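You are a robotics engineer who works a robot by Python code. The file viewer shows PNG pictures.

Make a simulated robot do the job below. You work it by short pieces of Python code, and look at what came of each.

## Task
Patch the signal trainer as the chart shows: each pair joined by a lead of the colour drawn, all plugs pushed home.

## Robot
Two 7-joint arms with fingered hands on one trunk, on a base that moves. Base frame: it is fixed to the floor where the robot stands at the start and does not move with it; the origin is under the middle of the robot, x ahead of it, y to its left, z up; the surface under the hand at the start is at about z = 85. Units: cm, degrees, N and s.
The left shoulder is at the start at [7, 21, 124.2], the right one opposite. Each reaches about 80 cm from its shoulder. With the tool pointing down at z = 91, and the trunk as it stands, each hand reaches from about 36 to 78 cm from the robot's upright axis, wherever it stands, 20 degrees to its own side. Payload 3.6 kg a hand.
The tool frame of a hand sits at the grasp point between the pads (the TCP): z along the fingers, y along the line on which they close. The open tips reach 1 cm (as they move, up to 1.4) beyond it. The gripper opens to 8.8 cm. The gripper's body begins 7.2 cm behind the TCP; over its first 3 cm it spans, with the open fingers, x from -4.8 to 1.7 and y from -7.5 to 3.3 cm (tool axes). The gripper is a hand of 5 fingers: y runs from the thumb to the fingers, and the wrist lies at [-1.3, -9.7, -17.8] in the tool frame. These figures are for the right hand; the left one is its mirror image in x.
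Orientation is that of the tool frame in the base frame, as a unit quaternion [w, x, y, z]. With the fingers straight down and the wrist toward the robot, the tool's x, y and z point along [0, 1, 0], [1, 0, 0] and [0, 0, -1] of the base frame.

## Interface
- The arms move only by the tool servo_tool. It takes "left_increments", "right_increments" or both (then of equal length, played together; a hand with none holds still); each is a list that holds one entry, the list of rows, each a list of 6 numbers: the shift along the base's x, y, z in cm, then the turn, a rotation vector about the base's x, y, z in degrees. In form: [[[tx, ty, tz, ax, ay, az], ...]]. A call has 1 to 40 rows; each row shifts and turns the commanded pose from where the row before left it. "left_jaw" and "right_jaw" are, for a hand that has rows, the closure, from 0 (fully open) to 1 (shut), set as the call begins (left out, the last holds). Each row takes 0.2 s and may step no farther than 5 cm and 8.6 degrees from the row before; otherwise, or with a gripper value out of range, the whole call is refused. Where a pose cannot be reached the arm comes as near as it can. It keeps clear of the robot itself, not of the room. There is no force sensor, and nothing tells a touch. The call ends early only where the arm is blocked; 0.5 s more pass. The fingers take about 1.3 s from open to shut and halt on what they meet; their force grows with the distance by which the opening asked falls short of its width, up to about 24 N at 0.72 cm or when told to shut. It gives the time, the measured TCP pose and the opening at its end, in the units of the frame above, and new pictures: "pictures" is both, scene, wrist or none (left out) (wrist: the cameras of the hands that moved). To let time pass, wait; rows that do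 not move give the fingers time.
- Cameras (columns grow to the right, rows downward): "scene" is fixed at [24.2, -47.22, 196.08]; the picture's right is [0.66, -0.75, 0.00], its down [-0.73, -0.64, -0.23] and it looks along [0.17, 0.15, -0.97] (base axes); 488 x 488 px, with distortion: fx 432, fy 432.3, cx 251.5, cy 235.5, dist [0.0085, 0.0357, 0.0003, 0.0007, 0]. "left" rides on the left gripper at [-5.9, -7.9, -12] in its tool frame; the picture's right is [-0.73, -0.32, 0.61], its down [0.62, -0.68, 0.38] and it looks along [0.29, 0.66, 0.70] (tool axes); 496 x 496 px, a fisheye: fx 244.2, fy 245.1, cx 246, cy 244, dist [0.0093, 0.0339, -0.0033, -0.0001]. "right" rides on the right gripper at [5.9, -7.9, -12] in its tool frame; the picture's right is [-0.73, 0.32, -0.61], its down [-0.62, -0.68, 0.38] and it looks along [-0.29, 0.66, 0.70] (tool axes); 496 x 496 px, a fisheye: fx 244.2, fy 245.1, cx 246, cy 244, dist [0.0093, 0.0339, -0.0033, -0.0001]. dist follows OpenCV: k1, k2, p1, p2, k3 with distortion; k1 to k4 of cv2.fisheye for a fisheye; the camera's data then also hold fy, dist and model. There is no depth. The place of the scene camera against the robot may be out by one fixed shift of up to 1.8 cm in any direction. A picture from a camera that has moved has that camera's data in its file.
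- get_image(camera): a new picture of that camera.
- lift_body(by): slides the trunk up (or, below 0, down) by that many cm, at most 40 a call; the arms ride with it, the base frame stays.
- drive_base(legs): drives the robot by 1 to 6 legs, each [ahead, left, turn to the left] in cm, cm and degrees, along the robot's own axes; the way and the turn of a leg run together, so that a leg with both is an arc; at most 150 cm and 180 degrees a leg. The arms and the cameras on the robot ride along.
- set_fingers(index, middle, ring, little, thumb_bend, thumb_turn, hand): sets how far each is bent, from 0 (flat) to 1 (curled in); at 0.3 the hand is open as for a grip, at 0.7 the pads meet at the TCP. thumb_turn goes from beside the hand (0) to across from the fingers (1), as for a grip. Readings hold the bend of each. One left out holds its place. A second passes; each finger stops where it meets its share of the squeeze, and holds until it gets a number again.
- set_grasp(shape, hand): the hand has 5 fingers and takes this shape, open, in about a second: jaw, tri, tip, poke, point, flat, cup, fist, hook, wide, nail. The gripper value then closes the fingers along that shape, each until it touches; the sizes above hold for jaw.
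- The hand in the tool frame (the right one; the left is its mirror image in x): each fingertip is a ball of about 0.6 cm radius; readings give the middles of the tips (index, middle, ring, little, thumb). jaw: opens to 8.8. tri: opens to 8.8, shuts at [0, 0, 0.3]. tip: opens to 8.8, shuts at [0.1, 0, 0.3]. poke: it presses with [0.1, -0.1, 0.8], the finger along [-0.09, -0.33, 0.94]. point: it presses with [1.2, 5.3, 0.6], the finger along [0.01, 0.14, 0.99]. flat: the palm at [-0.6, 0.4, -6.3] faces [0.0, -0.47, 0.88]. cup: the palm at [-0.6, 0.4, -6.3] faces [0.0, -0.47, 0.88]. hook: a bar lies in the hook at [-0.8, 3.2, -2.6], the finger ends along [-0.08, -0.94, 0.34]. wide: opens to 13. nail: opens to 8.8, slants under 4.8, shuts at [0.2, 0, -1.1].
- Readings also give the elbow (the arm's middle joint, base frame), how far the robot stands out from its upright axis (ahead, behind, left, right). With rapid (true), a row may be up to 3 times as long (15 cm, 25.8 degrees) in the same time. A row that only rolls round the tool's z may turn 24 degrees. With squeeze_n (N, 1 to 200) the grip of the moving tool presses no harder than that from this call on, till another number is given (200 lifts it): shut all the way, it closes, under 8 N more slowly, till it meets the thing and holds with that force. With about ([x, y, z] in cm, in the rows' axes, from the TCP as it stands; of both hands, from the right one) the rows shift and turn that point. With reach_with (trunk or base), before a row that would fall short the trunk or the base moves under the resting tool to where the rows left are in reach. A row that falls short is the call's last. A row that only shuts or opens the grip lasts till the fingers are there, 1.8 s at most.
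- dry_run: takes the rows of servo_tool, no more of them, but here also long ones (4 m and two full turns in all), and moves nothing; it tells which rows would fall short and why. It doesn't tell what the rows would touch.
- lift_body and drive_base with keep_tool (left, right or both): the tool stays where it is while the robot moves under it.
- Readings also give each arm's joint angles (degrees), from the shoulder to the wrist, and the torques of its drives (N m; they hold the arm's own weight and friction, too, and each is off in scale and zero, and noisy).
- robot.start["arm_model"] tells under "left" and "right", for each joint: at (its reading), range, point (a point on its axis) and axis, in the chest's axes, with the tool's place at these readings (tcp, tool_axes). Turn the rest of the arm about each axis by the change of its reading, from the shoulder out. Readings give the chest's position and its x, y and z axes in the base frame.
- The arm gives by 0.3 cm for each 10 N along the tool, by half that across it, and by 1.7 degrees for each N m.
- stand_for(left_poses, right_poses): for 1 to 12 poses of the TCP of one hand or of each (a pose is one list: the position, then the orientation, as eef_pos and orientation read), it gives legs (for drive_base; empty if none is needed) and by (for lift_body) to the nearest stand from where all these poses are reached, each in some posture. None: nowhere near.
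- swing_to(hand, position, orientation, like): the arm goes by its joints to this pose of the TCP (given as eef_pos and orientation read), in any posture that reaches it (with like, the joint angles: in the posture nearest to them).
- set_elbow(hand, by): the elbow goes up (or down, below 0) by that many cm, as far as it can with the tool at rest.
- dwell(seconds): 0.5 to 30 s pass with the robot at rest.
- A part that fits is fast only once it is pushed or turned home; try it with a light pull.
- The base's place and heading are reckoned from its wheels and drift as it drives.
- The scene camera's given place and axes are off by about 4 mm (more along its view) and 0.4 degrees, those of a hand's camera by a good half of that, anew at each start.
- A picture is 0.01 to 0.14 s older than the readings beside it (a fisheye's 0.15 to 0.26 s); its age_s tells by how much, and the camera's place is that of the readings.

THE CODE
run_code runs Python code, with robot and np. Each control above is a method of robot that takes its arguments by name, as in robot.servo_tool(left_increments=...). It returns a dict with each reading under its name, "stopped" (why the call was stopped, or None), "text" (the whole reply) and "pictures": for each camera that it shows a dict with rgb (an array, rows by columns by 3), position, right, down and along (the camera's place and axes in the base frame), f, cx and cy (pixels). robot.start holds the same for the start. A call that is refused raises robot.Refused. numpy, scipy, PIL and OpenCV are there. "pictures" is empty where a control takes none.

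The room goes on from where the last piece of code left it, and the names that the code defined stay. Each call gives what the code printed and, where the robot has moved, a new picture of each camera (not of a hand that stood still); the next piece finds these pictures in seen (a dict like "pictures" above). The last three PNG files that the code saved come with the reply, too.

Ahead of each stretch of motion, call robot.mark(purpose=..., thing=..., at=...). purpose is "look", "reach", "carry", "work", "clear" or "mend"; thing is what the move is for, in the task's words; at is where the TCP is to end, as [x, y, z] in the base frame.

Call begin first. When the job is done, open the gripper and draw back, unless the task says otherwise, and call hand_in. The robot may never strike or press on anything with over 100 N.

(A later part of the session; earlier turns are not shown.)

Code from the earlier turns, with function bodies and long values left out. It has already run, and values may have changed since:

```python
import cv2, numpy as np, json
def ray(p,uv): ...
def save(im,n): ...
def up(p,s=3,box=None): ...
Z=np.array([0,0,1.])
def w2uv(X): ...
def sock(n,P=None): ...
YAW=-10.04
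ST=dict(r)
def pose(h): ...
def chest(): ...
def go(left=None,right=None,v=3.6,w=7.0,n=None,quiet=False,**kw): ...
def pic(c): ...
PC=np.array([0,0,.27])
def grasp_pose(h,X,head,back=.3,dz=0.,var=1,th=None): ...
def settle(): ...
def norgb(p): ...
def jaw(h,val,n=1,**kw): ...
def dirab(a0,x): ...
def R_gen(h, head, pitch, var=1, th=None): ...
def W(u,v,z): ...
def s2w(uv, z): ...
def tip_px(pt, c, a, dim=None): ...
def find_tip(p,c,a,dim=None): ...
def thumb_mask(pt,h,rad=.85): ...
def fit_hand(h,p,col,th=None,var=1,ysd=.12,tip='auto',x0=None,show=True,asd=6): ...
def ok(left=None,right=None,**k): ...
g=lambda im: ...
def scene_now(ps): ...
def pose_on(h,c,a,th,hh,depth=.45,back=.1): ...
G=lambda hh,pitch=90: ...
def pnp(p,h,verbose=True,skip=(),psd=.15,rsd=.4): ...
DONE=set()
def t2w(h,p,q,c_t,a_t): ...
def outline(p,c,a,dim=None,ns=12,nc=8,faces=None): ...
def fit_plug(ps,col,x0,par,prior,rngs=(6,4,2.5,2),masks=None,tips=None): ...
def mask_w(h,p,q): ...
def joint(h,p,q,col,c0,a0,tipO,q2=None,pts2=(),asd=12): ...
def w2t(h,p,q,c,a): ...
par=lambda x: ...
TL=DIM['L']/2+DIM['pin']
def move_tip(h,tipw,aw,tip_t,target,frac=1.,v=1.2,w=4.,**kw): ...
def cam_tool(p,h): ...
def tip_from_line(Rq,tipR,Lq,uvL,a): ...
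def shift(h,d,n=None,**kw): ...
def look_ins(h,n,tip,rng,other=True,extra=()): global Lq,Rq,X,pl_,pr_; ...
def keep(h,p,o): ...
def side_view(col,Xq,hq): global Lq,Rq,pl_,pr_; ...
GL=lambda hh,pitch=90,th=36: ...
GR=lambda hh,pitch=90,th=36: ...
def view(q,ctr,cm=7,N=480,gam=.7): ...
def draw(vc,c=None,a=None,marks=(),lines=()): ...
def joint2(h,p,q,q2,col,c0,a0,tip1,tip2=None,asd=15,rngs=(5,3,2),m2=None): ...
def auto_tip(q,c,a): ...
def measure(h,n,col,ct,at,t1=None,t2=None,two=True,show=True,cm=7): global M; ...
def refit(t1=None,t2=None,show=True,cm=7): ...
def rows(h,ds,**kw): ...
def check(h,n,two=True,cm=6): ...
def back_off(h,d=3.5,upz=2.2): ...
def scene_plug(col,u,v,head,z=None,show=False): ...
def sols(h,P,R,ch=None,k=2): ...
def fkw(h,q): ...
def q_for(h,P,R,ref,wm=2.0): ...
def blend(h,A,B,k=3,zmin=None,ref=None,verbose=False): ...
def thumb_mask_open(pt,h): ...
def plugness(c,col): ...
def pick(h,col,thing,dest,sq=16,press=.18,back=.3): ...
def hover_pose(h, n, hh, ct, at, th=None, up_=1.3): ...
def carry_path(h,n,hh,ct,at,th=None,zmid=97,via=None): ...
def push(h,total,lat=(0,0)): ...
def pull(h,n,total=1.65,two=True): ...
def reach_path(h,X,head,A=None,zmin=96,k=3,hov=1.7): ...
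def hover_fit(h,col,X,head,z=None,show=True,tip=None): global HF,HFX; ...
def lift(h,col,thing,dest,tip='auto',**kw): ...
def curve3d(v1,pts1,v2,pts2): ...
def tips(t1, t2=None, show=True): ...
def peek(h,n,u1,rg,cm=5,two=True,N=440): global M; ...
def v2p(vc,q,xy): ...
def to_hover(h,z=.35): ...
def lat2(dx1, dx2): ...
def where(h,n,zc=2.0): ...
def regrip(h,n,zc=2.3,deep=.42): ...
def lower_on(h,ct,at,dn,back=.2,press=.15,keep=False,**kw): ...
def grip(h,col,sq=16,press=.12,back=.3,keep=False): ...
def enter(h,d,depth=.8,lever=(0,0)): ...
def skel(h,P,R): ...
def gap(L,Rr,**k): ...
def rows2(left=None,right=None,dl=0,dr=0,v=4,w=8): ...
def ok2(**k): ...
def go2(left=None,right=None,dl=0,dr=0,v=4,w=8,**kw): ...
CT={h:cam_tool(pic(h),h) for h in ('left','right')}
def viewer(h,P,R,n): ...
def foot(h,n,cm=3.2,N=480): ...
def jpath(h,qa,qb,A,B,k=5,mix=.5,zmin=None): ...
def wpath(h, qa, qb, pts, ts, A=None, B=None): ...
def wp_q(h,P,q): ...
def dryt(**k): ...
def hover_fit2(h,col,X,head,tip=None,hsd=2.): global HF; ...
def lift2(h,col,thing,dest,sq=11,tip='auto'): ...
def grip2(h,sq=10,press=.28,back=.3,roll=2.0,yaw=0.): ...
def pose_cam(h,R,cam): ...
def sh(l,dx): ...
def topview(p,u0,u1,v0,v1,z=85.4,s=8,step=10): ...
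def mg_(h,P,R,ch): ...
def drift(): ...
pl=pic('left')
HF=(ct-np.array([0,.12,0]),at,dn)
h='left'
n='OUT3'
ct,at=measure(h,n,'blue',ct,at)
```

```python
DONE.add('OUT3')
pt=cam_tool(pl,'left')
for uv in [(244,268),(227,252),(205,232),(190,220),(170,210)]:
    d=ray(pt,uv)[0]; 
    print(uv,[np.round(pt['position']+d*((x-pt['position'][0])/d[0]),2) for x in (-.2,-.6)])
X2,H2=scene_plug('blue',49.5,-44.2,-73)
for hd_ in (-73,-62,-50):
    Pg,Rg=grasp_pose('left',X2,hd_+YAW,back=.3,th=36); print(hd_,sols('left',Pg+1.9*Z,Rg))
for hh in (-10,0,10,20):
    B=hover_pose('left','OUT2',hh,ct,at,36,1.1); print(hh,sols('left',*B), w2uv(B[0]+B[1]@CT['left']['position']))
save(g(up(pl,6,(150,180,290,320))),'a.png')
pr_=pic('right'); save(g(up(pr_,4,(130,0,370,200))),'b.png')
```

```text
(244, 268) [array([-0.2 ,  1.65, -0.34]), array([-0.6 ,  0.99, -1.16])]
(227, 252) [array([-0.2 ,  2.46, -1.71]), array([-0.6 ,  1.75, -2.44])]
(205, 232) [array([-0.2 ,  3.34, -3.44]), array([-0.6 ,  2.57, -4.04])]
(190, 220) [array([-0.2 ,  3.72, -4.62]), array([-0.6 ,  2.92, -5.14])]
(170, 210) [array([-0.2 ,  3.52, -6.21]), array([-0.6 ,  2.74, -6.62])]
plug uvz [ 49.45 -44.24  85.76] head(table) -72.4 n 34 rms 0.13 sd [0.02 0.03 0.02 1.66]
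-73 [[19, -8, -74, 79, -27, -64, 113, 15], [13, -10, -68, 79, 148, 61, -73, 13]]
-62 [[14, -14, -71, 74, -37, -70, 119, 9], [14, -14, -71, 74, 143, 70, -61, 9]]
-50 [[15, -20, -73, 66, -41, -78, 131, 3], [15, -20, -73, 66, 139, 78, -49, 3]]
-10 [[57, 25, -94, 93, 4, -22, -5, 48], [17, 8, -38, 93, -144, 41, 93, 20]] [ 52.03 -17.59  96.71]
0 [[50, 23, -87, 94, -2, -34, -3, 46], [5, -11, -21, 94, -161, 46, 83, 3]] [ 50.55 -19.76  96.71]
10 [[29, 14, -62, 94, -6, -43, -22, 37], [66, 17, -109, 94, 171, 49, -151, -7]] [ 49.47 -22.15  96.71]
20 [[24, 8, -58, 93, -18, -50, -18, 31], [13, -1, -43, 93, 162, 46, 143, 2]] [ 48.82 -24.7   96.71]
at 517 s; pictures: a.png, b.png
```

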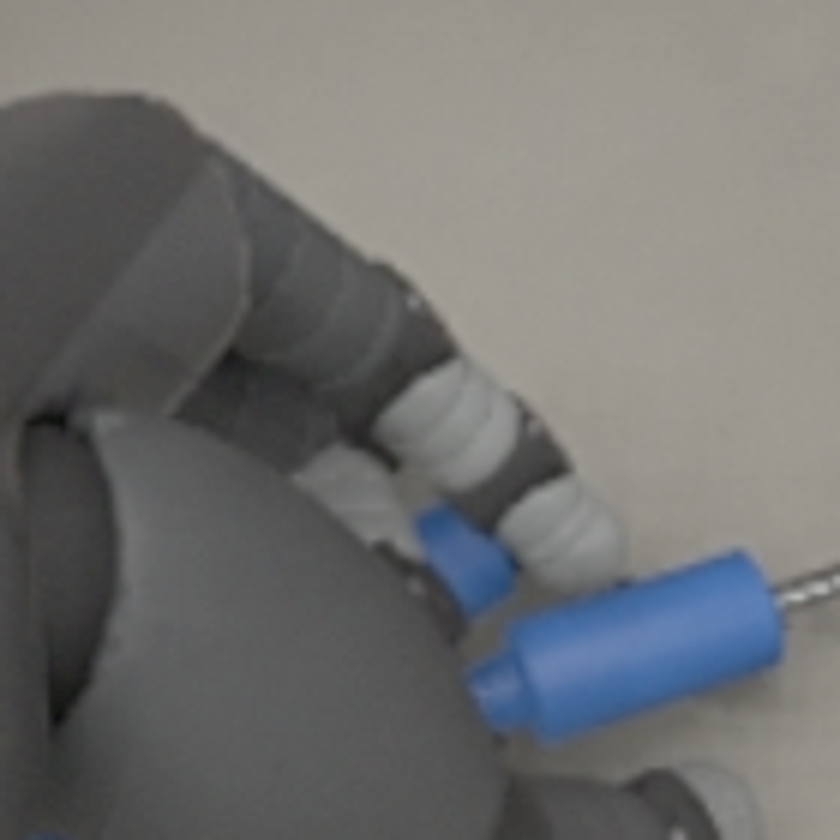

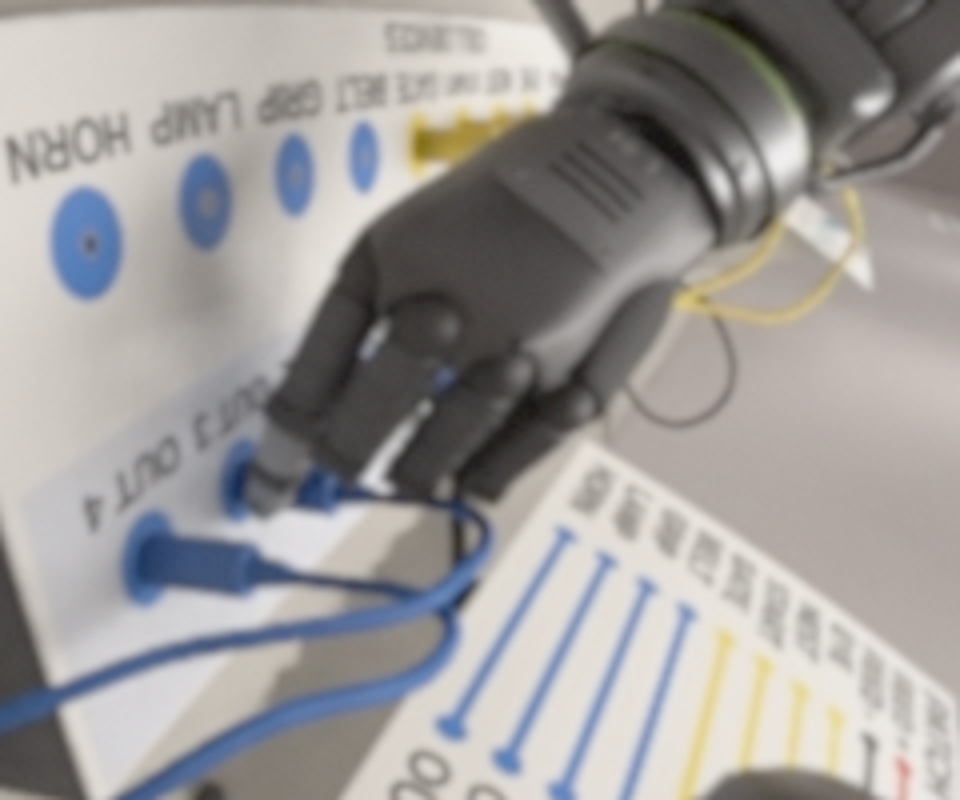

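```python
h='left'
Pg,Rg=grasp_pose(h,X2,-68+YAW,back=.45,th=36); Pg=Pg-1.4*Rg[:,1]
A=back_off(h); qa=np.array(ST['left_joint angles']); qb=q_for(h,Pg+2*Z,Rg,np.array([17,-10,-73,77,-31,-66,116.])); print(qa,qb,w2uv(Pg),w2uv(Rg[:,1]))
pts=[W(54.5,-34.5,96.3),W(49.5,-40.5,95.5),W(47.6,-44,91.8)]; ts=[.25,.65,.95]
L=[A]+[wp_q(h,p_,qa+(qb-qa)*t) for p_,t in zip(pts,ts)]+[(Pg+2*Z,Rg)]
for p_,R_ in L: print(w2uv(p_),'z',w2uv(R_[:,2]),'y',w2uv(R_[:,1]),'cam',w2uv(p_+R_@CT[h]['position']))
ok2(left=L,v=4,w=8)
```

```text
[ 45.3  15.4 -84.7  86.   -2.4 -30.6  -8. ] [ 15.52 -11.03 -74.43  77.76 -32.58 -68.41 117.18] [ 47.92 -44.2   85.98] [0.93 0.37 0.  ]
[ 60.05 -31.82  94.05] z [ 0.81 -0.04 -0.59] y [-0.05 -1.   -0.  ] cam [ 47.12 -23.28  96.42]
[ 54.5 -34.5  96.3] z [ 0.6  -0.19 -0.77] y [ 0.2  -0.9   0.38] cam [ 40.94 -27.4   99.66]
[ 49.5 -40.5  95.5] z [ 0.26 -0.43 -0.86] y [ 0.84 -0.35  0.42] cam [ 36.9  -37.52 104.33]
[ 47.6 -44.   91.8] z [ 0.21 -0.6  -0.77] y [0.96 0.26 0.05] cam [ 38.54 -43.24 104.57]
[ 47.92 -44.2   87.98] z [ 0.22 -0.54 -0.81] y [0.93 0.37 0.  ] cam [ 39.8  -45.   101.35]
rows 21 gap [15, 15, 15, 16, 16, 16, 16, 16, 16, 16, 16, 16, 16, 16, 16, 16, 16, 16, 16, 16, 17, 16]
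every row is in reach
at 517 s; pictures: scene
```

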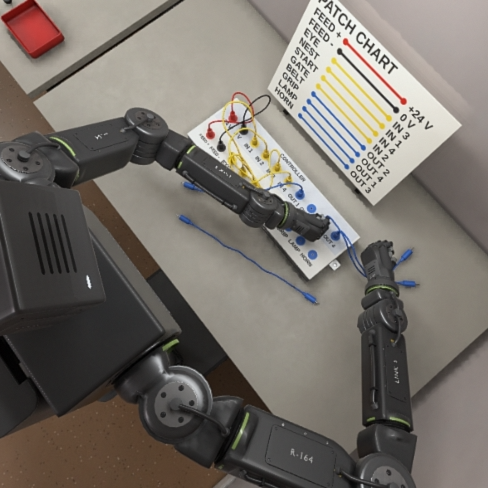

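```python
robot.mark(purpose='clear',thing='blue plug in OUT 3',at=[float(x) for x in A[0]])
jaw('left',.68)
robot.mark(purpose='reach',thing='blue lead plug for OUT 2',at=[float(x) for x in Pg])
go2(left=L,v=4,w=8,left_jaw=.57)
hover_fit('left','blue',X2,H2); print(ST['left_fingertips'])
p=pic('right'); q,_=pnp(p,'right',psd=.4,verbose=False); save(view(q,W(51,-42,89),16,600)['rgb'],'b.png')
```

```text
left open 2.79 tips [0.04, 1.99, 0.27] [-0.01, -2.13, 0.4] bend [0.56, 0.93, 0.95, 0.96, 0.57, 1.0] None
left rows 21 err [ 0.15  0.06 -0.18] 0.3 open 3.76 q [30.6, -8.8, -91.7, 78.0, -18.4, -75.1, 132.4]
plug [ 49.34 -44.48  85.85] head -74.9 tool [0.43 1.21 1.97] n 34 rms 0.35 tip [294.45 279.3 ]
[[0.05, 2.42, 0.26], [0.7, -0.32, -4.03], [2.12, -0.6, -4.74], [2.95, -0.74, -5.21], [0.06, -2.63, 0.37]]
at 524 s; pictures: scene, left, a.png, b.png
```

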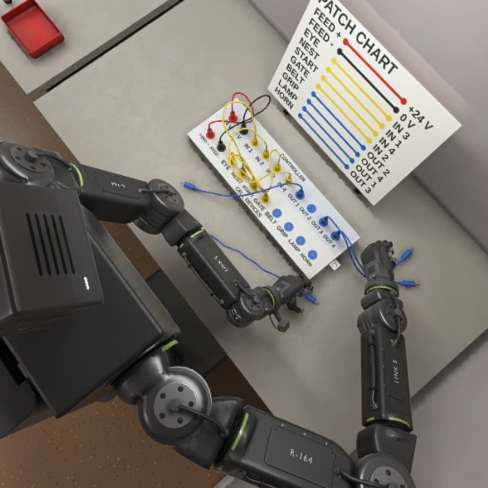

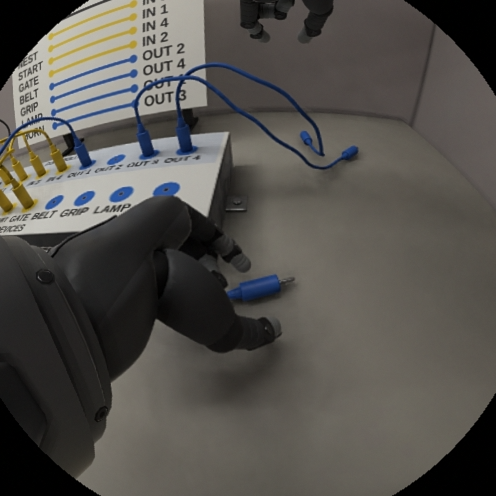

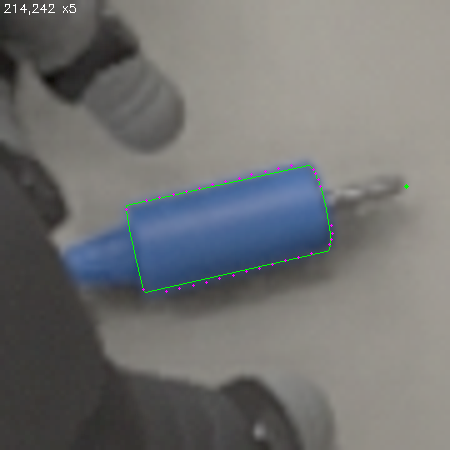

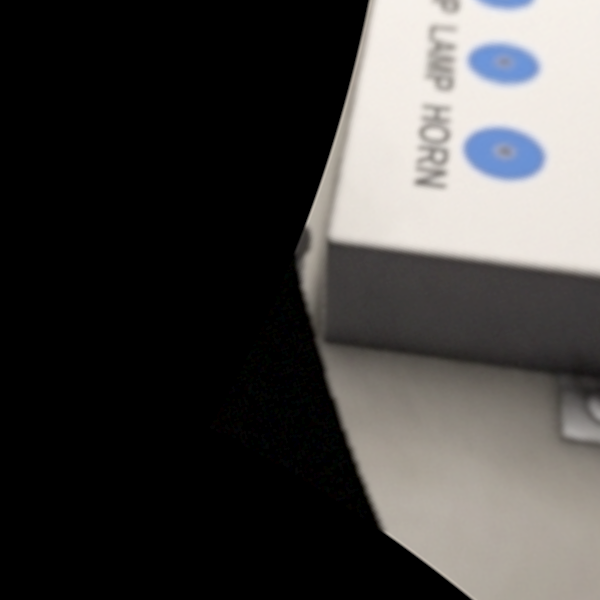

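```python
P,R=pose(h); ct,at,dn=HF; a=R@at
P2=P+R@ct-.45*a-R@PC-1.15*R[:,1]; P2[2]=85.8-(R@PC)[2]; print(w2uv(P2-P))
t0=np.array(ST['left_joint torques'])
go(left=[(P2,R)],v=.9); settle(); print(np.array(ST['left_joint torques'])-t0)
jaw(h,.75); settle()
hover_fit('left','blue',X2-.8*R[:,1],H2)
```

```text
[ 0.17 -0.14 -1.78]
left rows 2 err [ 0.07 -0.05  0.14] 0.22 open 3.76 q [32.8, -10.1, -95.7, 73.1, -16.5, -72.6, 137.3]
[-0.16  0.34 -0.59 -0.79  0.23 -0.11 -0.02]
left open 2.56 tips [0.06, 1.94, 0.36] [-0.14, -2.01, 0.29] bend [0.57, 0.93, 0.95, 0.96, 0.57, 1.0] None
plug [ 48.3  -44.99  85.79] head -77.7 tool [-0.34 -0.08  0.47] n 31 rms 0.44 tip [302.63 282.5 ]
at 527 s; pictures: scene, left, a.png
```

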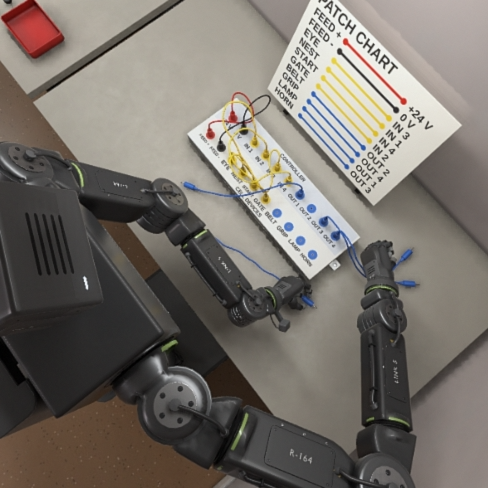

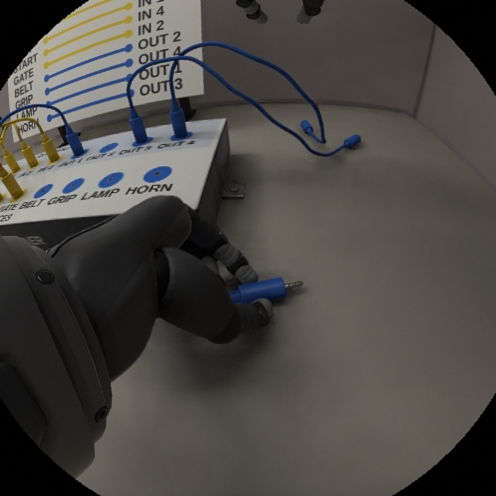

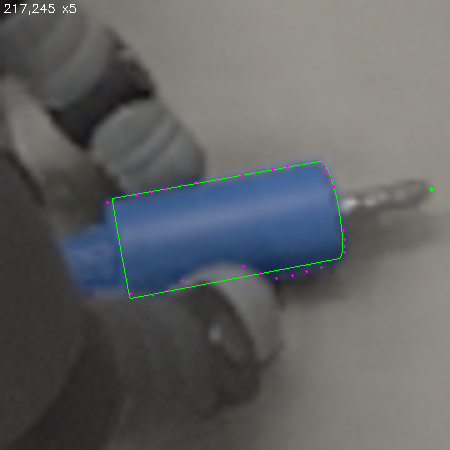

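```python
print(ST['left_fingertips'],ST['left_opening'])
ct,at,dn=HF; HF=(ct-np.array([0,.15,0]),at,dn)
im=grip2('left',press=.26,back=.3,roll=1,yaw=-6); save(im,'b.png')
```

```text
[[0.06, 1.94, 0.36], [0.7, -0.32, -4.03], [2.12, -0.6, -4.74], [2.95, -0.74, -5.21], [-0.14, -2.01, 0.29]] 2.56
left rows 1 err [-0.1   0.13 -0.09] 0.29 open 2.38 q [32.5, -8.1, -94.9, 74.8, -17.6, -68.1, 132.5]
dtq [-2.22  1.66 -1.57 -0.05  0.7   0.29 -0.16] z 85.86 y dip 0.01790860843569244
left open 0.62 tips [-0.13, 0.85, 0.26] [-0.21, -1.31, 0.3] bend [0.65, 0.93, 0.95, 0.97, 0.66, 1.0] None
open 0.62 dtq [-2.15  1.72 -1.41 -0.99  0.62  0.01 -0.08]
at 529 s; pictures: scene, left, b.png
```

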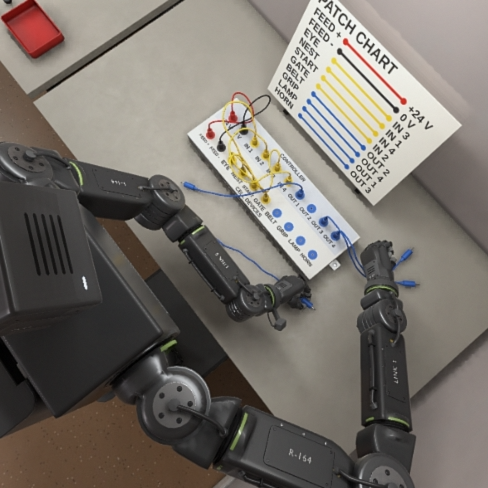

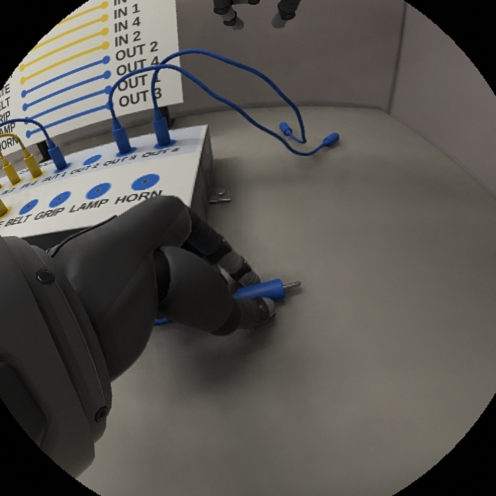

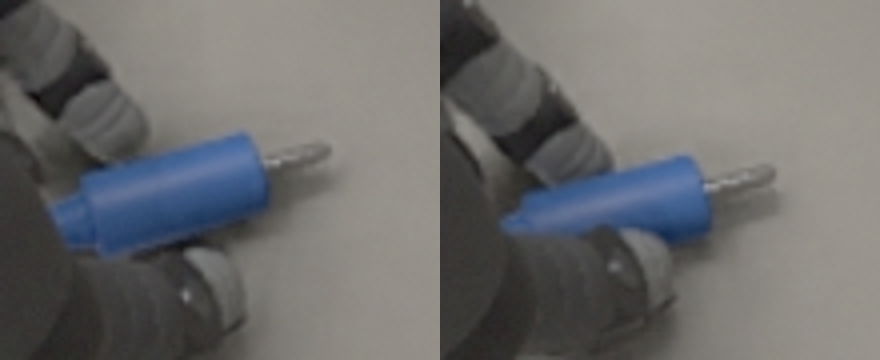

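```python
TH=36; ct,at=lift2('left','blue','blue lead plug for OUT 2','OUT2',sq=12); TH=38
save(topview(scene_now(pic('scene')),25,85,-68,8,s=11,step=10),'b.png')
print(ST['left_joint angles'])
p=pic('right'); q,_=pnp(p,'right',psd=.4,verbose=False); save(view(q,sock('OUT2')+1.5*Z,12,500)['rgb'],'c.png')
```

```text
open 0.78 [-0.13, 0.85, 0.26] [-0.14, -1.19, 0.18]
in hand c [-0.2  -0.1   0.47] a [-0.82 -0.06  0.57] dang [ 0.87 -3.26] n 24 rms 0.3 | ahead 0.28, outward 0.05, y -0.09 sd [0.03 0.06 0.1  0.97 0.66] tip [299.71 280.06]
[29.8, -7.2, -90.0, 78.4, -19.2, -69.4, 126.9]
at 530 s; pictures: scene, left, a.png, b.png, c.png
```

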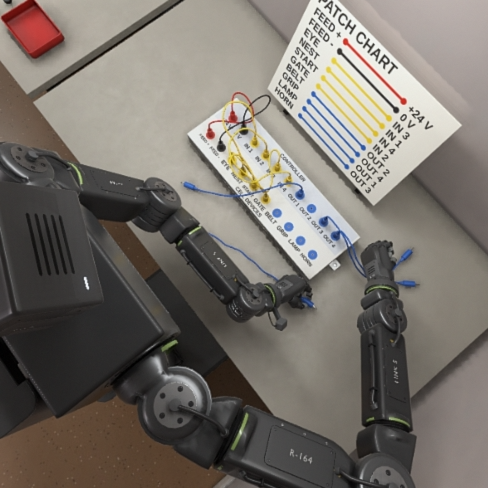

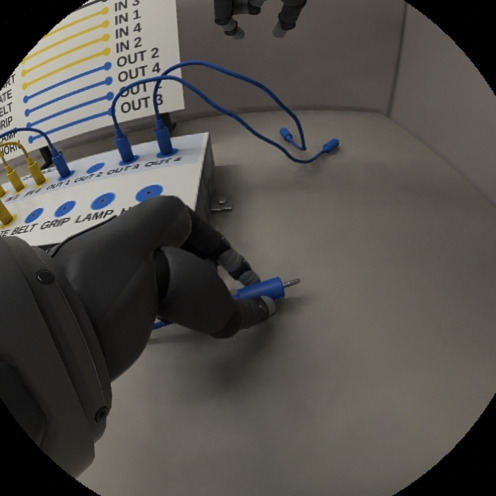

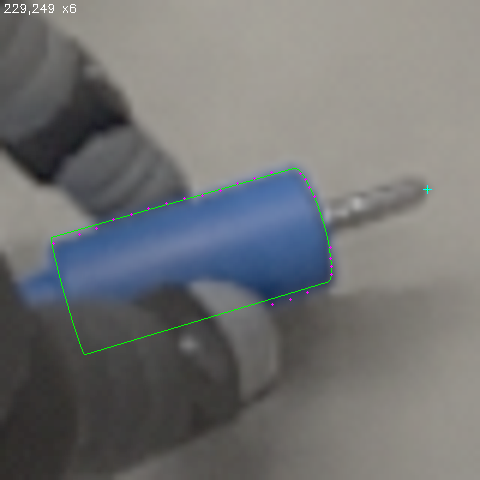

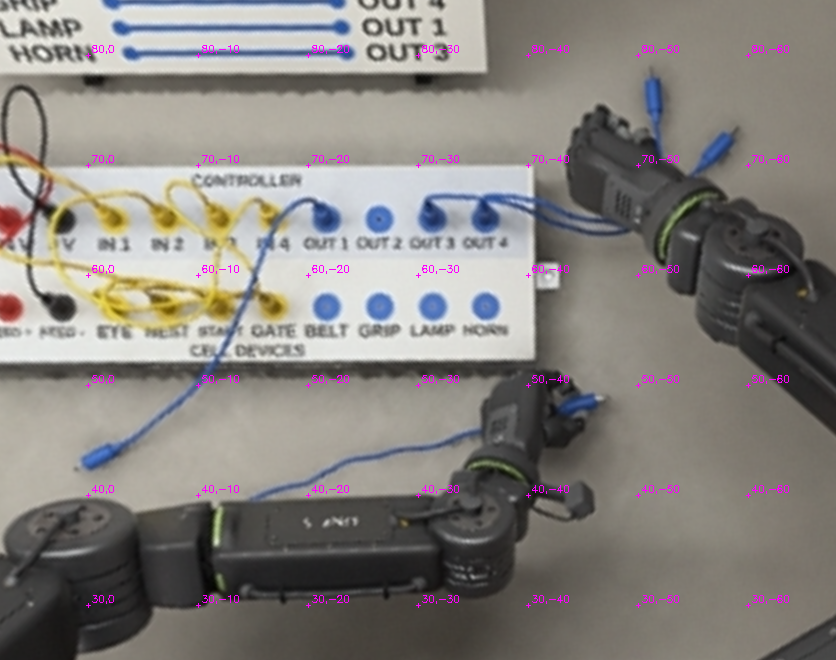

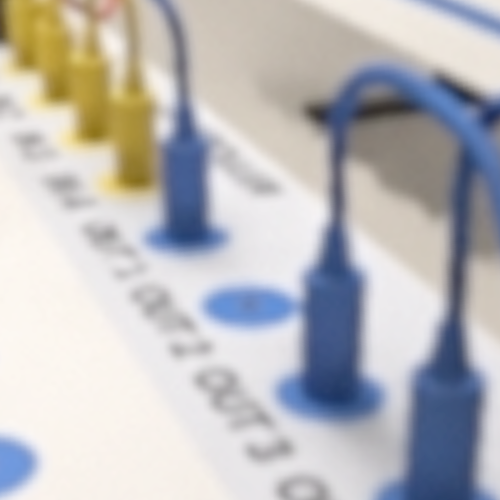

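```python
h='left'; n='OUT2'; hh=12
ct=np.array([-.28,-.25,.3]); at=np.array([-.81,-.05,.58]); at/=np.linalg.norm(at)
B=hover_pose(h,n,hh,ct,at,37,1.2); B=(B[0]+W(0,-.15,0),B[1]); qa=np.array(ST['left_joint angles']); qb=q_for(h,*B,np.array([42,14,-80,93,-8,-45,-3.]))
pts=[W(47.8,-43.5,92.5),W(49,-38.5,97),W(55,-31.5,98.5),W(61,-27.8,97)]; ts=[.05,.35,.72,.97]
L=[wp_q(h,p_,qa+(qb-qa)*t) for p_,t in zip(pts,ts)]+[B]
for p_,R_ in L:
    a=w2uv(R_@at); print(w2uv(p_),'pin head %.0f dip %.0f'%(np.degrees(np.arctan2(a[1],a[0])),np.degrees(np.arcsin(-a[2]))),'y',w2uv(R_[:,1]),'tip z %.1f'%(p_+R_@(ct+TL*at))[2])
r=dryt(left=L,v=3.6,w=8); print(r,qb); assert r.startswith('OK')
robot.mark(purpose='carry',thing='blue lead plug for OUT 2',at=[float(x) for x in B[0]])
go2(left=L,v=3.6,w=8)
ct,at=measure(h,n,'blue',ct,at)
save(topview(scene_now(pic('scene')),25,85,-68,8,s=11,step=10),'b.png')
```

```text
[ 47.8 -43.5  92.5] pin head -85 dip -3 y [0.99 0.14 0.08] tip z 92.6
[ 49.  -38.5  97. ] pin head -108 dip 17 y [ 0.86 -0.35  0.38] tip z 95.9
[ 55.  -31.5  98.5] pin head -119 dip 57 y [ 0.42 -0.82  0.39] tip z 95.7
[ 61.  -27.8  97. ] pin head -128 dip 86 y [ 0.18 -0.98  0.1 ] tip z 93.8
[ 63.77 -27.65  94.48] pin head 128 dip 87 y [ 0.21 -0.98  0.  ] tip z 91.3
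OK 19 [ 39.89  17.28 -76.69  94.36  -8.17 -47.31  -3.87]
left rows 19 err [-0.03  0.02  0.18] 0.24 open 0.71 q [75.2, 12.6, -120.5, 95.6, -6.1, -52.4, 42.7]
OUT2 tip-socket [-0.1   0.08  1.39] axis [-0.06  0.01 -1.  ] tilt 4 | tool [-0.29 -0.33  0.19] [-0.83 -0.03  0.56] n 32 rms 0.36 socks 5 5 open 0.71 tq [13.12, -1.68, 6.36, 0.6, -0.63, 0.09, 0.04] t 534.3
at 535 s; pictures: scene, left, a.png, b.png
```

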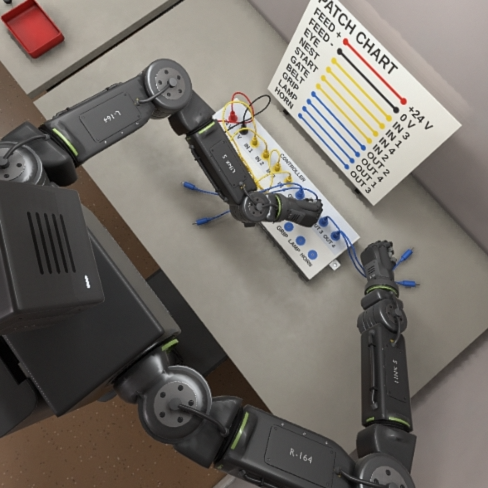

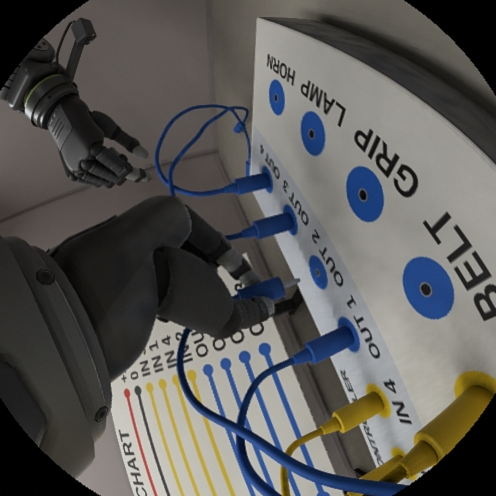

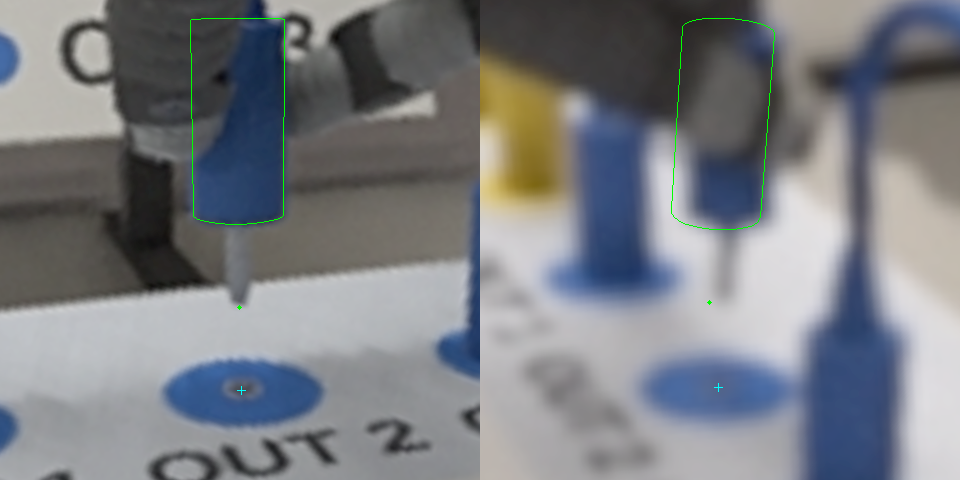

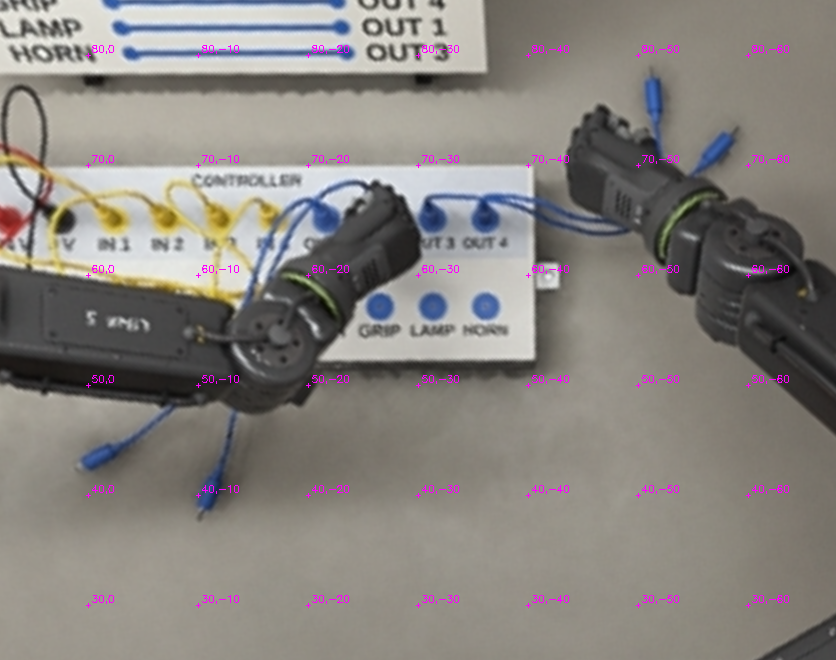

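```python
tips((238,305),(724,303))
to_hover(h,.32); peek(h,n,M['t1'],M['rg'])
```

```text
tip-socket [0.11 0.02 1.33] range 16.36 [299.76 279.35]
OUT2 tip-socket [-0.06 -0.08  0.42] socks 5 5 open 0.62 tq [13.3, -0.69, 6.64, 0.98, -0.72, 0.15, -0.04] t 535.5
at 536 s; pictures: scene, left, a.png
```

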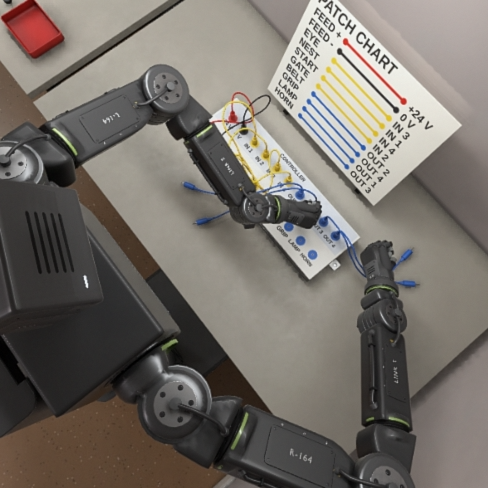

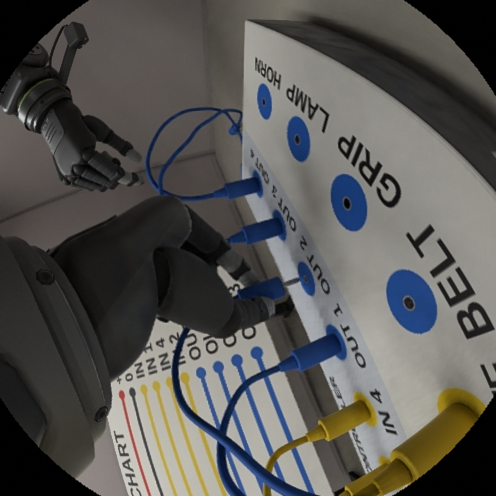

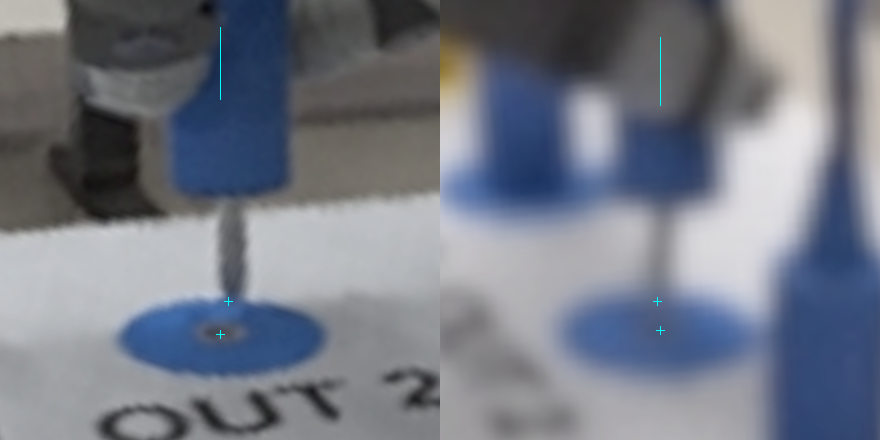

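```python
robot.mark(purpose='work',thing='blue plug into OUT 2',at=[float(x) for x in sock(n)+[0,0,1.9]])
enter(h,np.r_[lat2(13,-3),-.4],depth=.85,lever=(-.12,.03)); save(check(h,n),'a.png'); print(ST['left_fingertips'][0],ST['left_fingertips'][4])
```

```text
corr uv [0.09 0.13]
OUT2 open 0.66 tq [12.57, -0.51, 5.33, 0.95, -0.05, 0.2, 0.05] z 92.6 t 537.2
[-0.13, 0.85, 0.26] [-0.17, -1.29, 0.25]
at 537 s; pictures: scene, left, a.png
```

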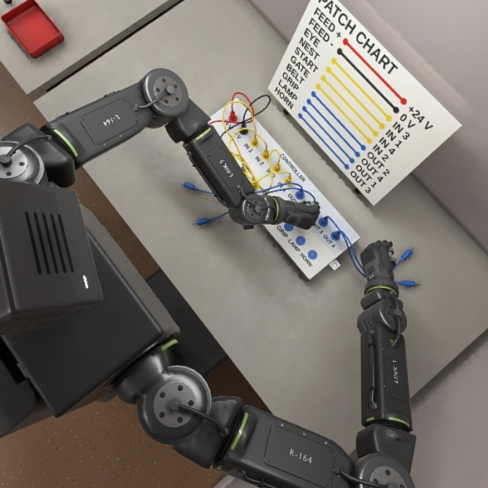

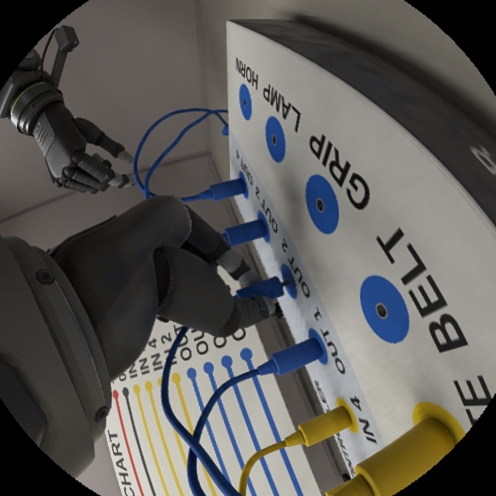

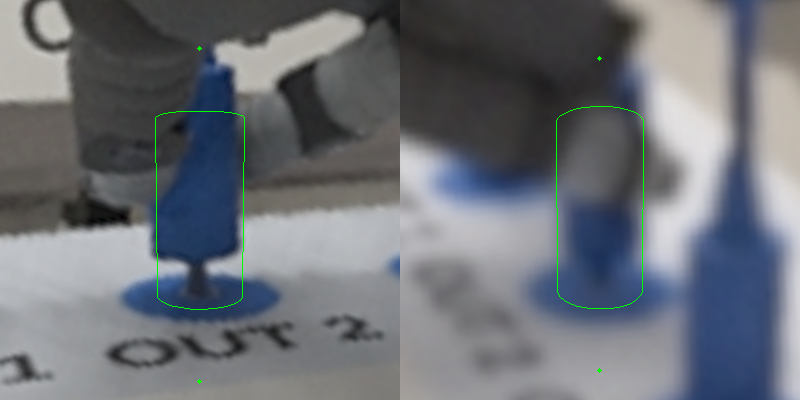

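```python
push(h,1.9,(-.03,-.07)); save(check(h,n),'a.png'); save(foot(h,n,N=400),'b.png')
```

```text
OUT2 open 0.53 tq [4.67, 0.04, 0.56, 0.03, 1.58, 1.49, 0.32] z 91.26 t 538.8
at 539 s; pictures: scene, left, a.png, b.png
```

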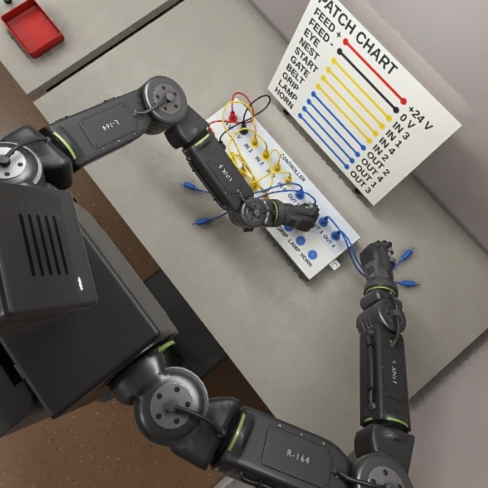

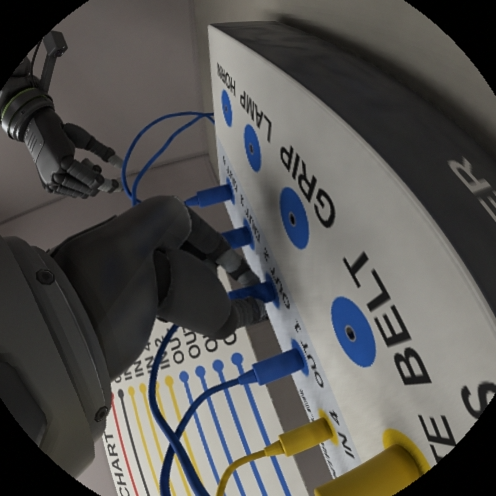

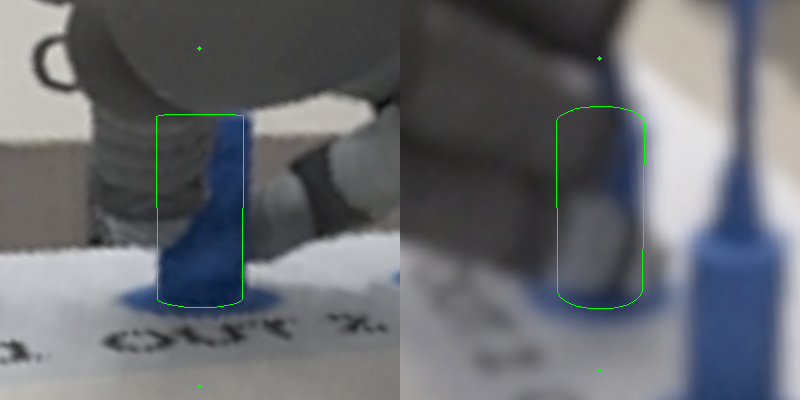

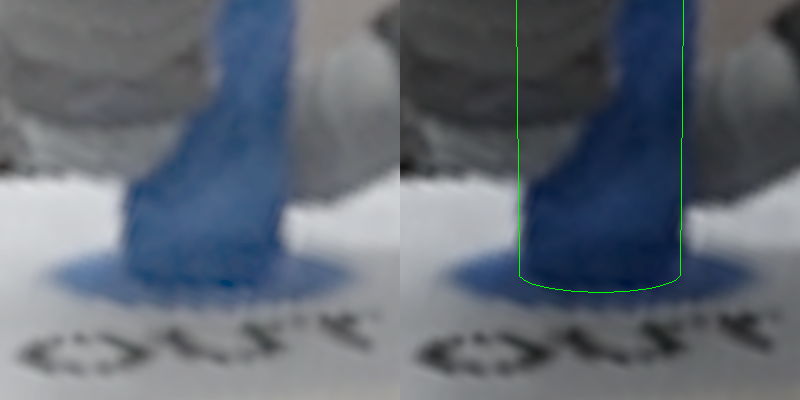

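```python
save(pull(h,n,1.6),'a.png'); save(foot(h,n,N=400),'b.png')
save(topview(scene_now(pic('scene')),25,85,-68,8,s=11,step=10),'c.png')
```

```text
OUT2 open 0.6 tq [16.69, -1.75, 9.28, 1.35, -1.66, -0.46, -0.13] z 91.87 t 540.0
at 540 s; pictures: scene, left, a.png, b.png, c.png
```

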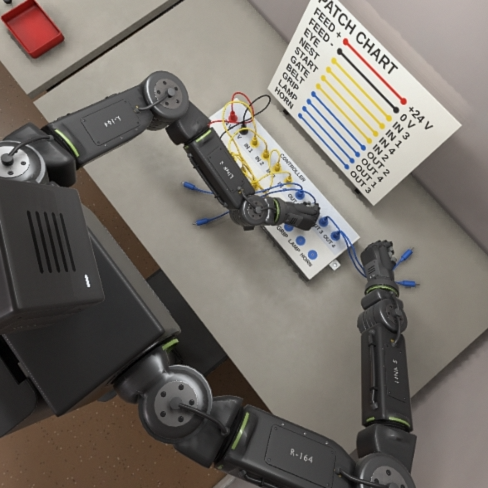

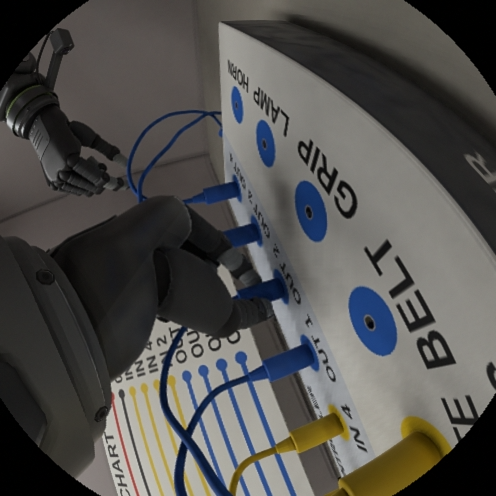

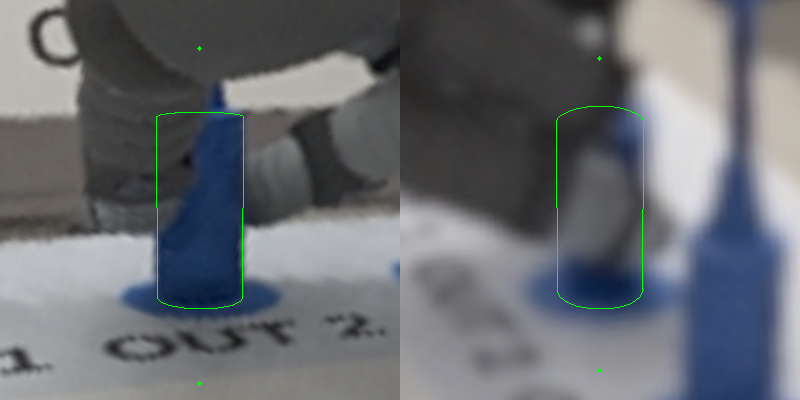

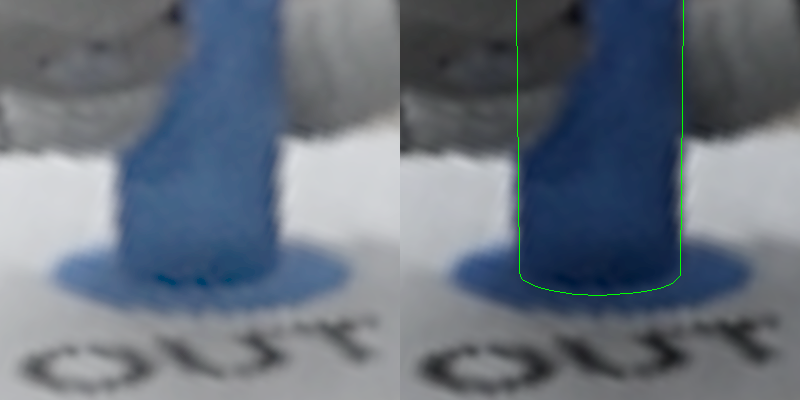

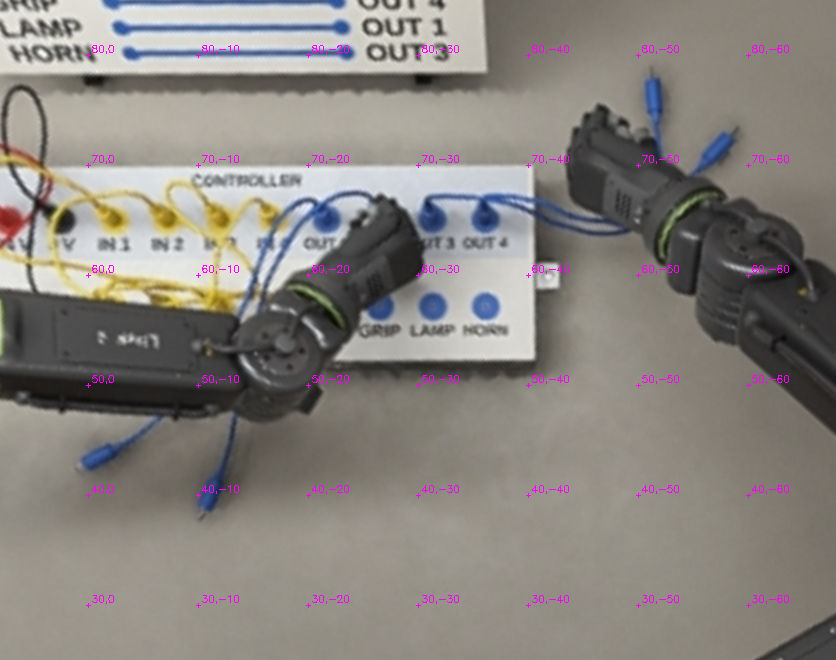

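```python
DONE.add('OUT2')
XB1,HB1=scene_plug('blue',43.3,-.7,115); XB2,HB2=scene_plug('blue',40.2,-11.2,157); XB3,HB3=scene_plug('blue',76.5,-51.5,3); XB4,HB4=scene_plug('blue',71.5,-57,-42)
print(chest()[0] if isinstance(chest(),tuple) else chest(), ST['chest position'], w2uv(np.array(ST['chest position'])), ST['stands out'], ST['robot x, y, heading'])
for nm,X,H in (('B1',XB1,HB1),('B2',XB2,HB2),('B3',XB3,HB3),('B4',XB4,HB4)):
    for hnd in ('right','left'):
        for th in (25,36):
            Pg,Rg=grasp_pose(hnd,X,H,back=.3,th=th); print(nm,hnd,th,sols(hnd,Pg+1.*Z,Rg),'wrist',w2uv(skel(hnd,Pg,Rg)[4]))
print([ (j['range']) for j in robot.start['arm_model']['right']['joints']] if 'joints' in robot.start['arm_model']['right'] else robot.start['arm_model']['right'])
```

```text
plug uvz [43.53 -1.13 85.76] head(table) 117.9 n 34 rms 0.16 sd [0.03 0.04 0.02 1.89]
plug uvz [ 40.1  -11.16  85.76] head(table) 156.6 n 34 rms 0.1 sd [0.03 0.03 0.02 1.76]
plug uvz [ 76.05 -51.33  85.76] head(table) 5.9 n 34 rms 0.14 sd [0.04 0.02 0.02 1.67]
plug uvz [ 71.37 -57.1   85.76] head(table) -42.9 n 34 rms 0.13 sd [0.03 0.03 0.02 1.72]
[  7.22 -23.26 131.77] [7.22, -23.26, 131.77] [ 11.16 -21.65 131.77] [57.7, 26.7, 32.3, 55.5] [6.53, -22.94, -9.9]
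B1 right 25 [[36, 6, -90, 91, 10, -50, 79, 29], [57, 1, -113, 91, -169, 46, -72, -5]] wrist [ 39.23 -13.73 101.59]
B1 right 36 [[34, 9, -88, 89, 13, -37, 79, 32], [8, 1, -56, 89, -162, 45, -144, 2]] wrist [ 40.57 -16.25  99.61]
B1 left 25 [[83, 24, -139, 84, 129, -67, -106, 8], [83, 24, -139, 84, -51, 67, 74, 8]] wrist [ 56.37  -4.64 101.59]
B1 left 36 [[79, 18, -138, 75, 129, -77, -101, 4], [79, 18, -138, 75, -51, 77, 79, 4]] wrist [57.71 -7.16 99.61]
B2 right 25 [[46, 22, -95, 98, 62, -35, 15, 45], [68, 15, -122, 98, -125, 15, -136, 25]] wrist [ 44.62 -23.68 101.59]
B2 right 36 [[45, 22, -92, 91, 86, -35, -4, 45], [72, 12, -129, 91, -28, 8, 138, 18]] wrist [ 47.24 -24.82  99.61]
B2 left 25 [[72, 33, -121, 93, 124, -51, -70, 26], [72, 33, -121, 93, -56, 51, 110, 26]] wrist [ 52.32  -5.88 101.59]
B2 left 36 [[69, 28, -120, 82, 131, -62, -70, 19], [69, 28, -120, 82, -49, 62, 110, 19]] wrist [54.94 -7.01 99.61]
B3 right 25 [[68, 24, -112, 52, 41, -62, 153, 19], [72, 22, -122, 52, -132, 59, -24, 22]] wrist [ 65.99 -42.61 101.59]
B3 right 36 [[27, 5, -8, 59, -36, -57, 116, 24], [27, 0, 1, 59, 138, 54, -69, 23]] wrist [ 63.15 -42.91  99.61]
B3 left 25 None wrist [ 67.98 -61.91 101.59]
B3 left 36 None wrist [ 65.14 -62.2   99.61]
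B4 right 25 None wrist [ 71.29 -43.79 101.59]
B4 right 36 [[56, -8, 70, 17, -120, -70, 160, 11], [64, -7, 130, 17, -2, 65, -11, 15]] wrist [ 69.19 -41.84  99.61]
B4 left 25 None wrist [ 58.09 -58.01 101.59]
B4 left 36 None wrist [ 55.99 -56.06  99.61]
{'at': [-60.26, 74.66, 87.32, 126.01, 85.82, -80.98, 20.9], 'range': [[-66.0, 170.0], [-23.0, 147.0], [-147.0, 147.0], [2.0, 144.0], [-164.0, 164.0], [-81.0, 81.0], [-172.0, 172.0]], 'point': [[6.74, -14.01, 0.05], [6.74, -20.8, 0.07], [4.63, -29.68, -1.13], [2.2, -51.16, -2.64], [10.86, -50.58, 1.83], [27.29, -43.58, 10.39], [30.61, -43.58, 6.0]], 'axis': [[0.0, -1.0, 0.0018], [-0.4979, 0.0016, 0.8673], [-0.2295, -0.9646, -0.13], [-0.4583, -0.0107, 0.8887], [0.8295, 0.3539, 0.432], [0.285, -0.9335, 0.2176], [0.6044, -0.0012, -0.7967]], 'slides': [False, False, False, False, False, False, False], 'tcp': [37.03, -42.35, -7.37], 'tool_axes': [[-0.0008, 1.0, -0.0021], [1.0, 0.0008, 0.0032], [0.0032, -0.0021, -1.0]]}
at 540 s; pictures: none, as the robot has not moved
```

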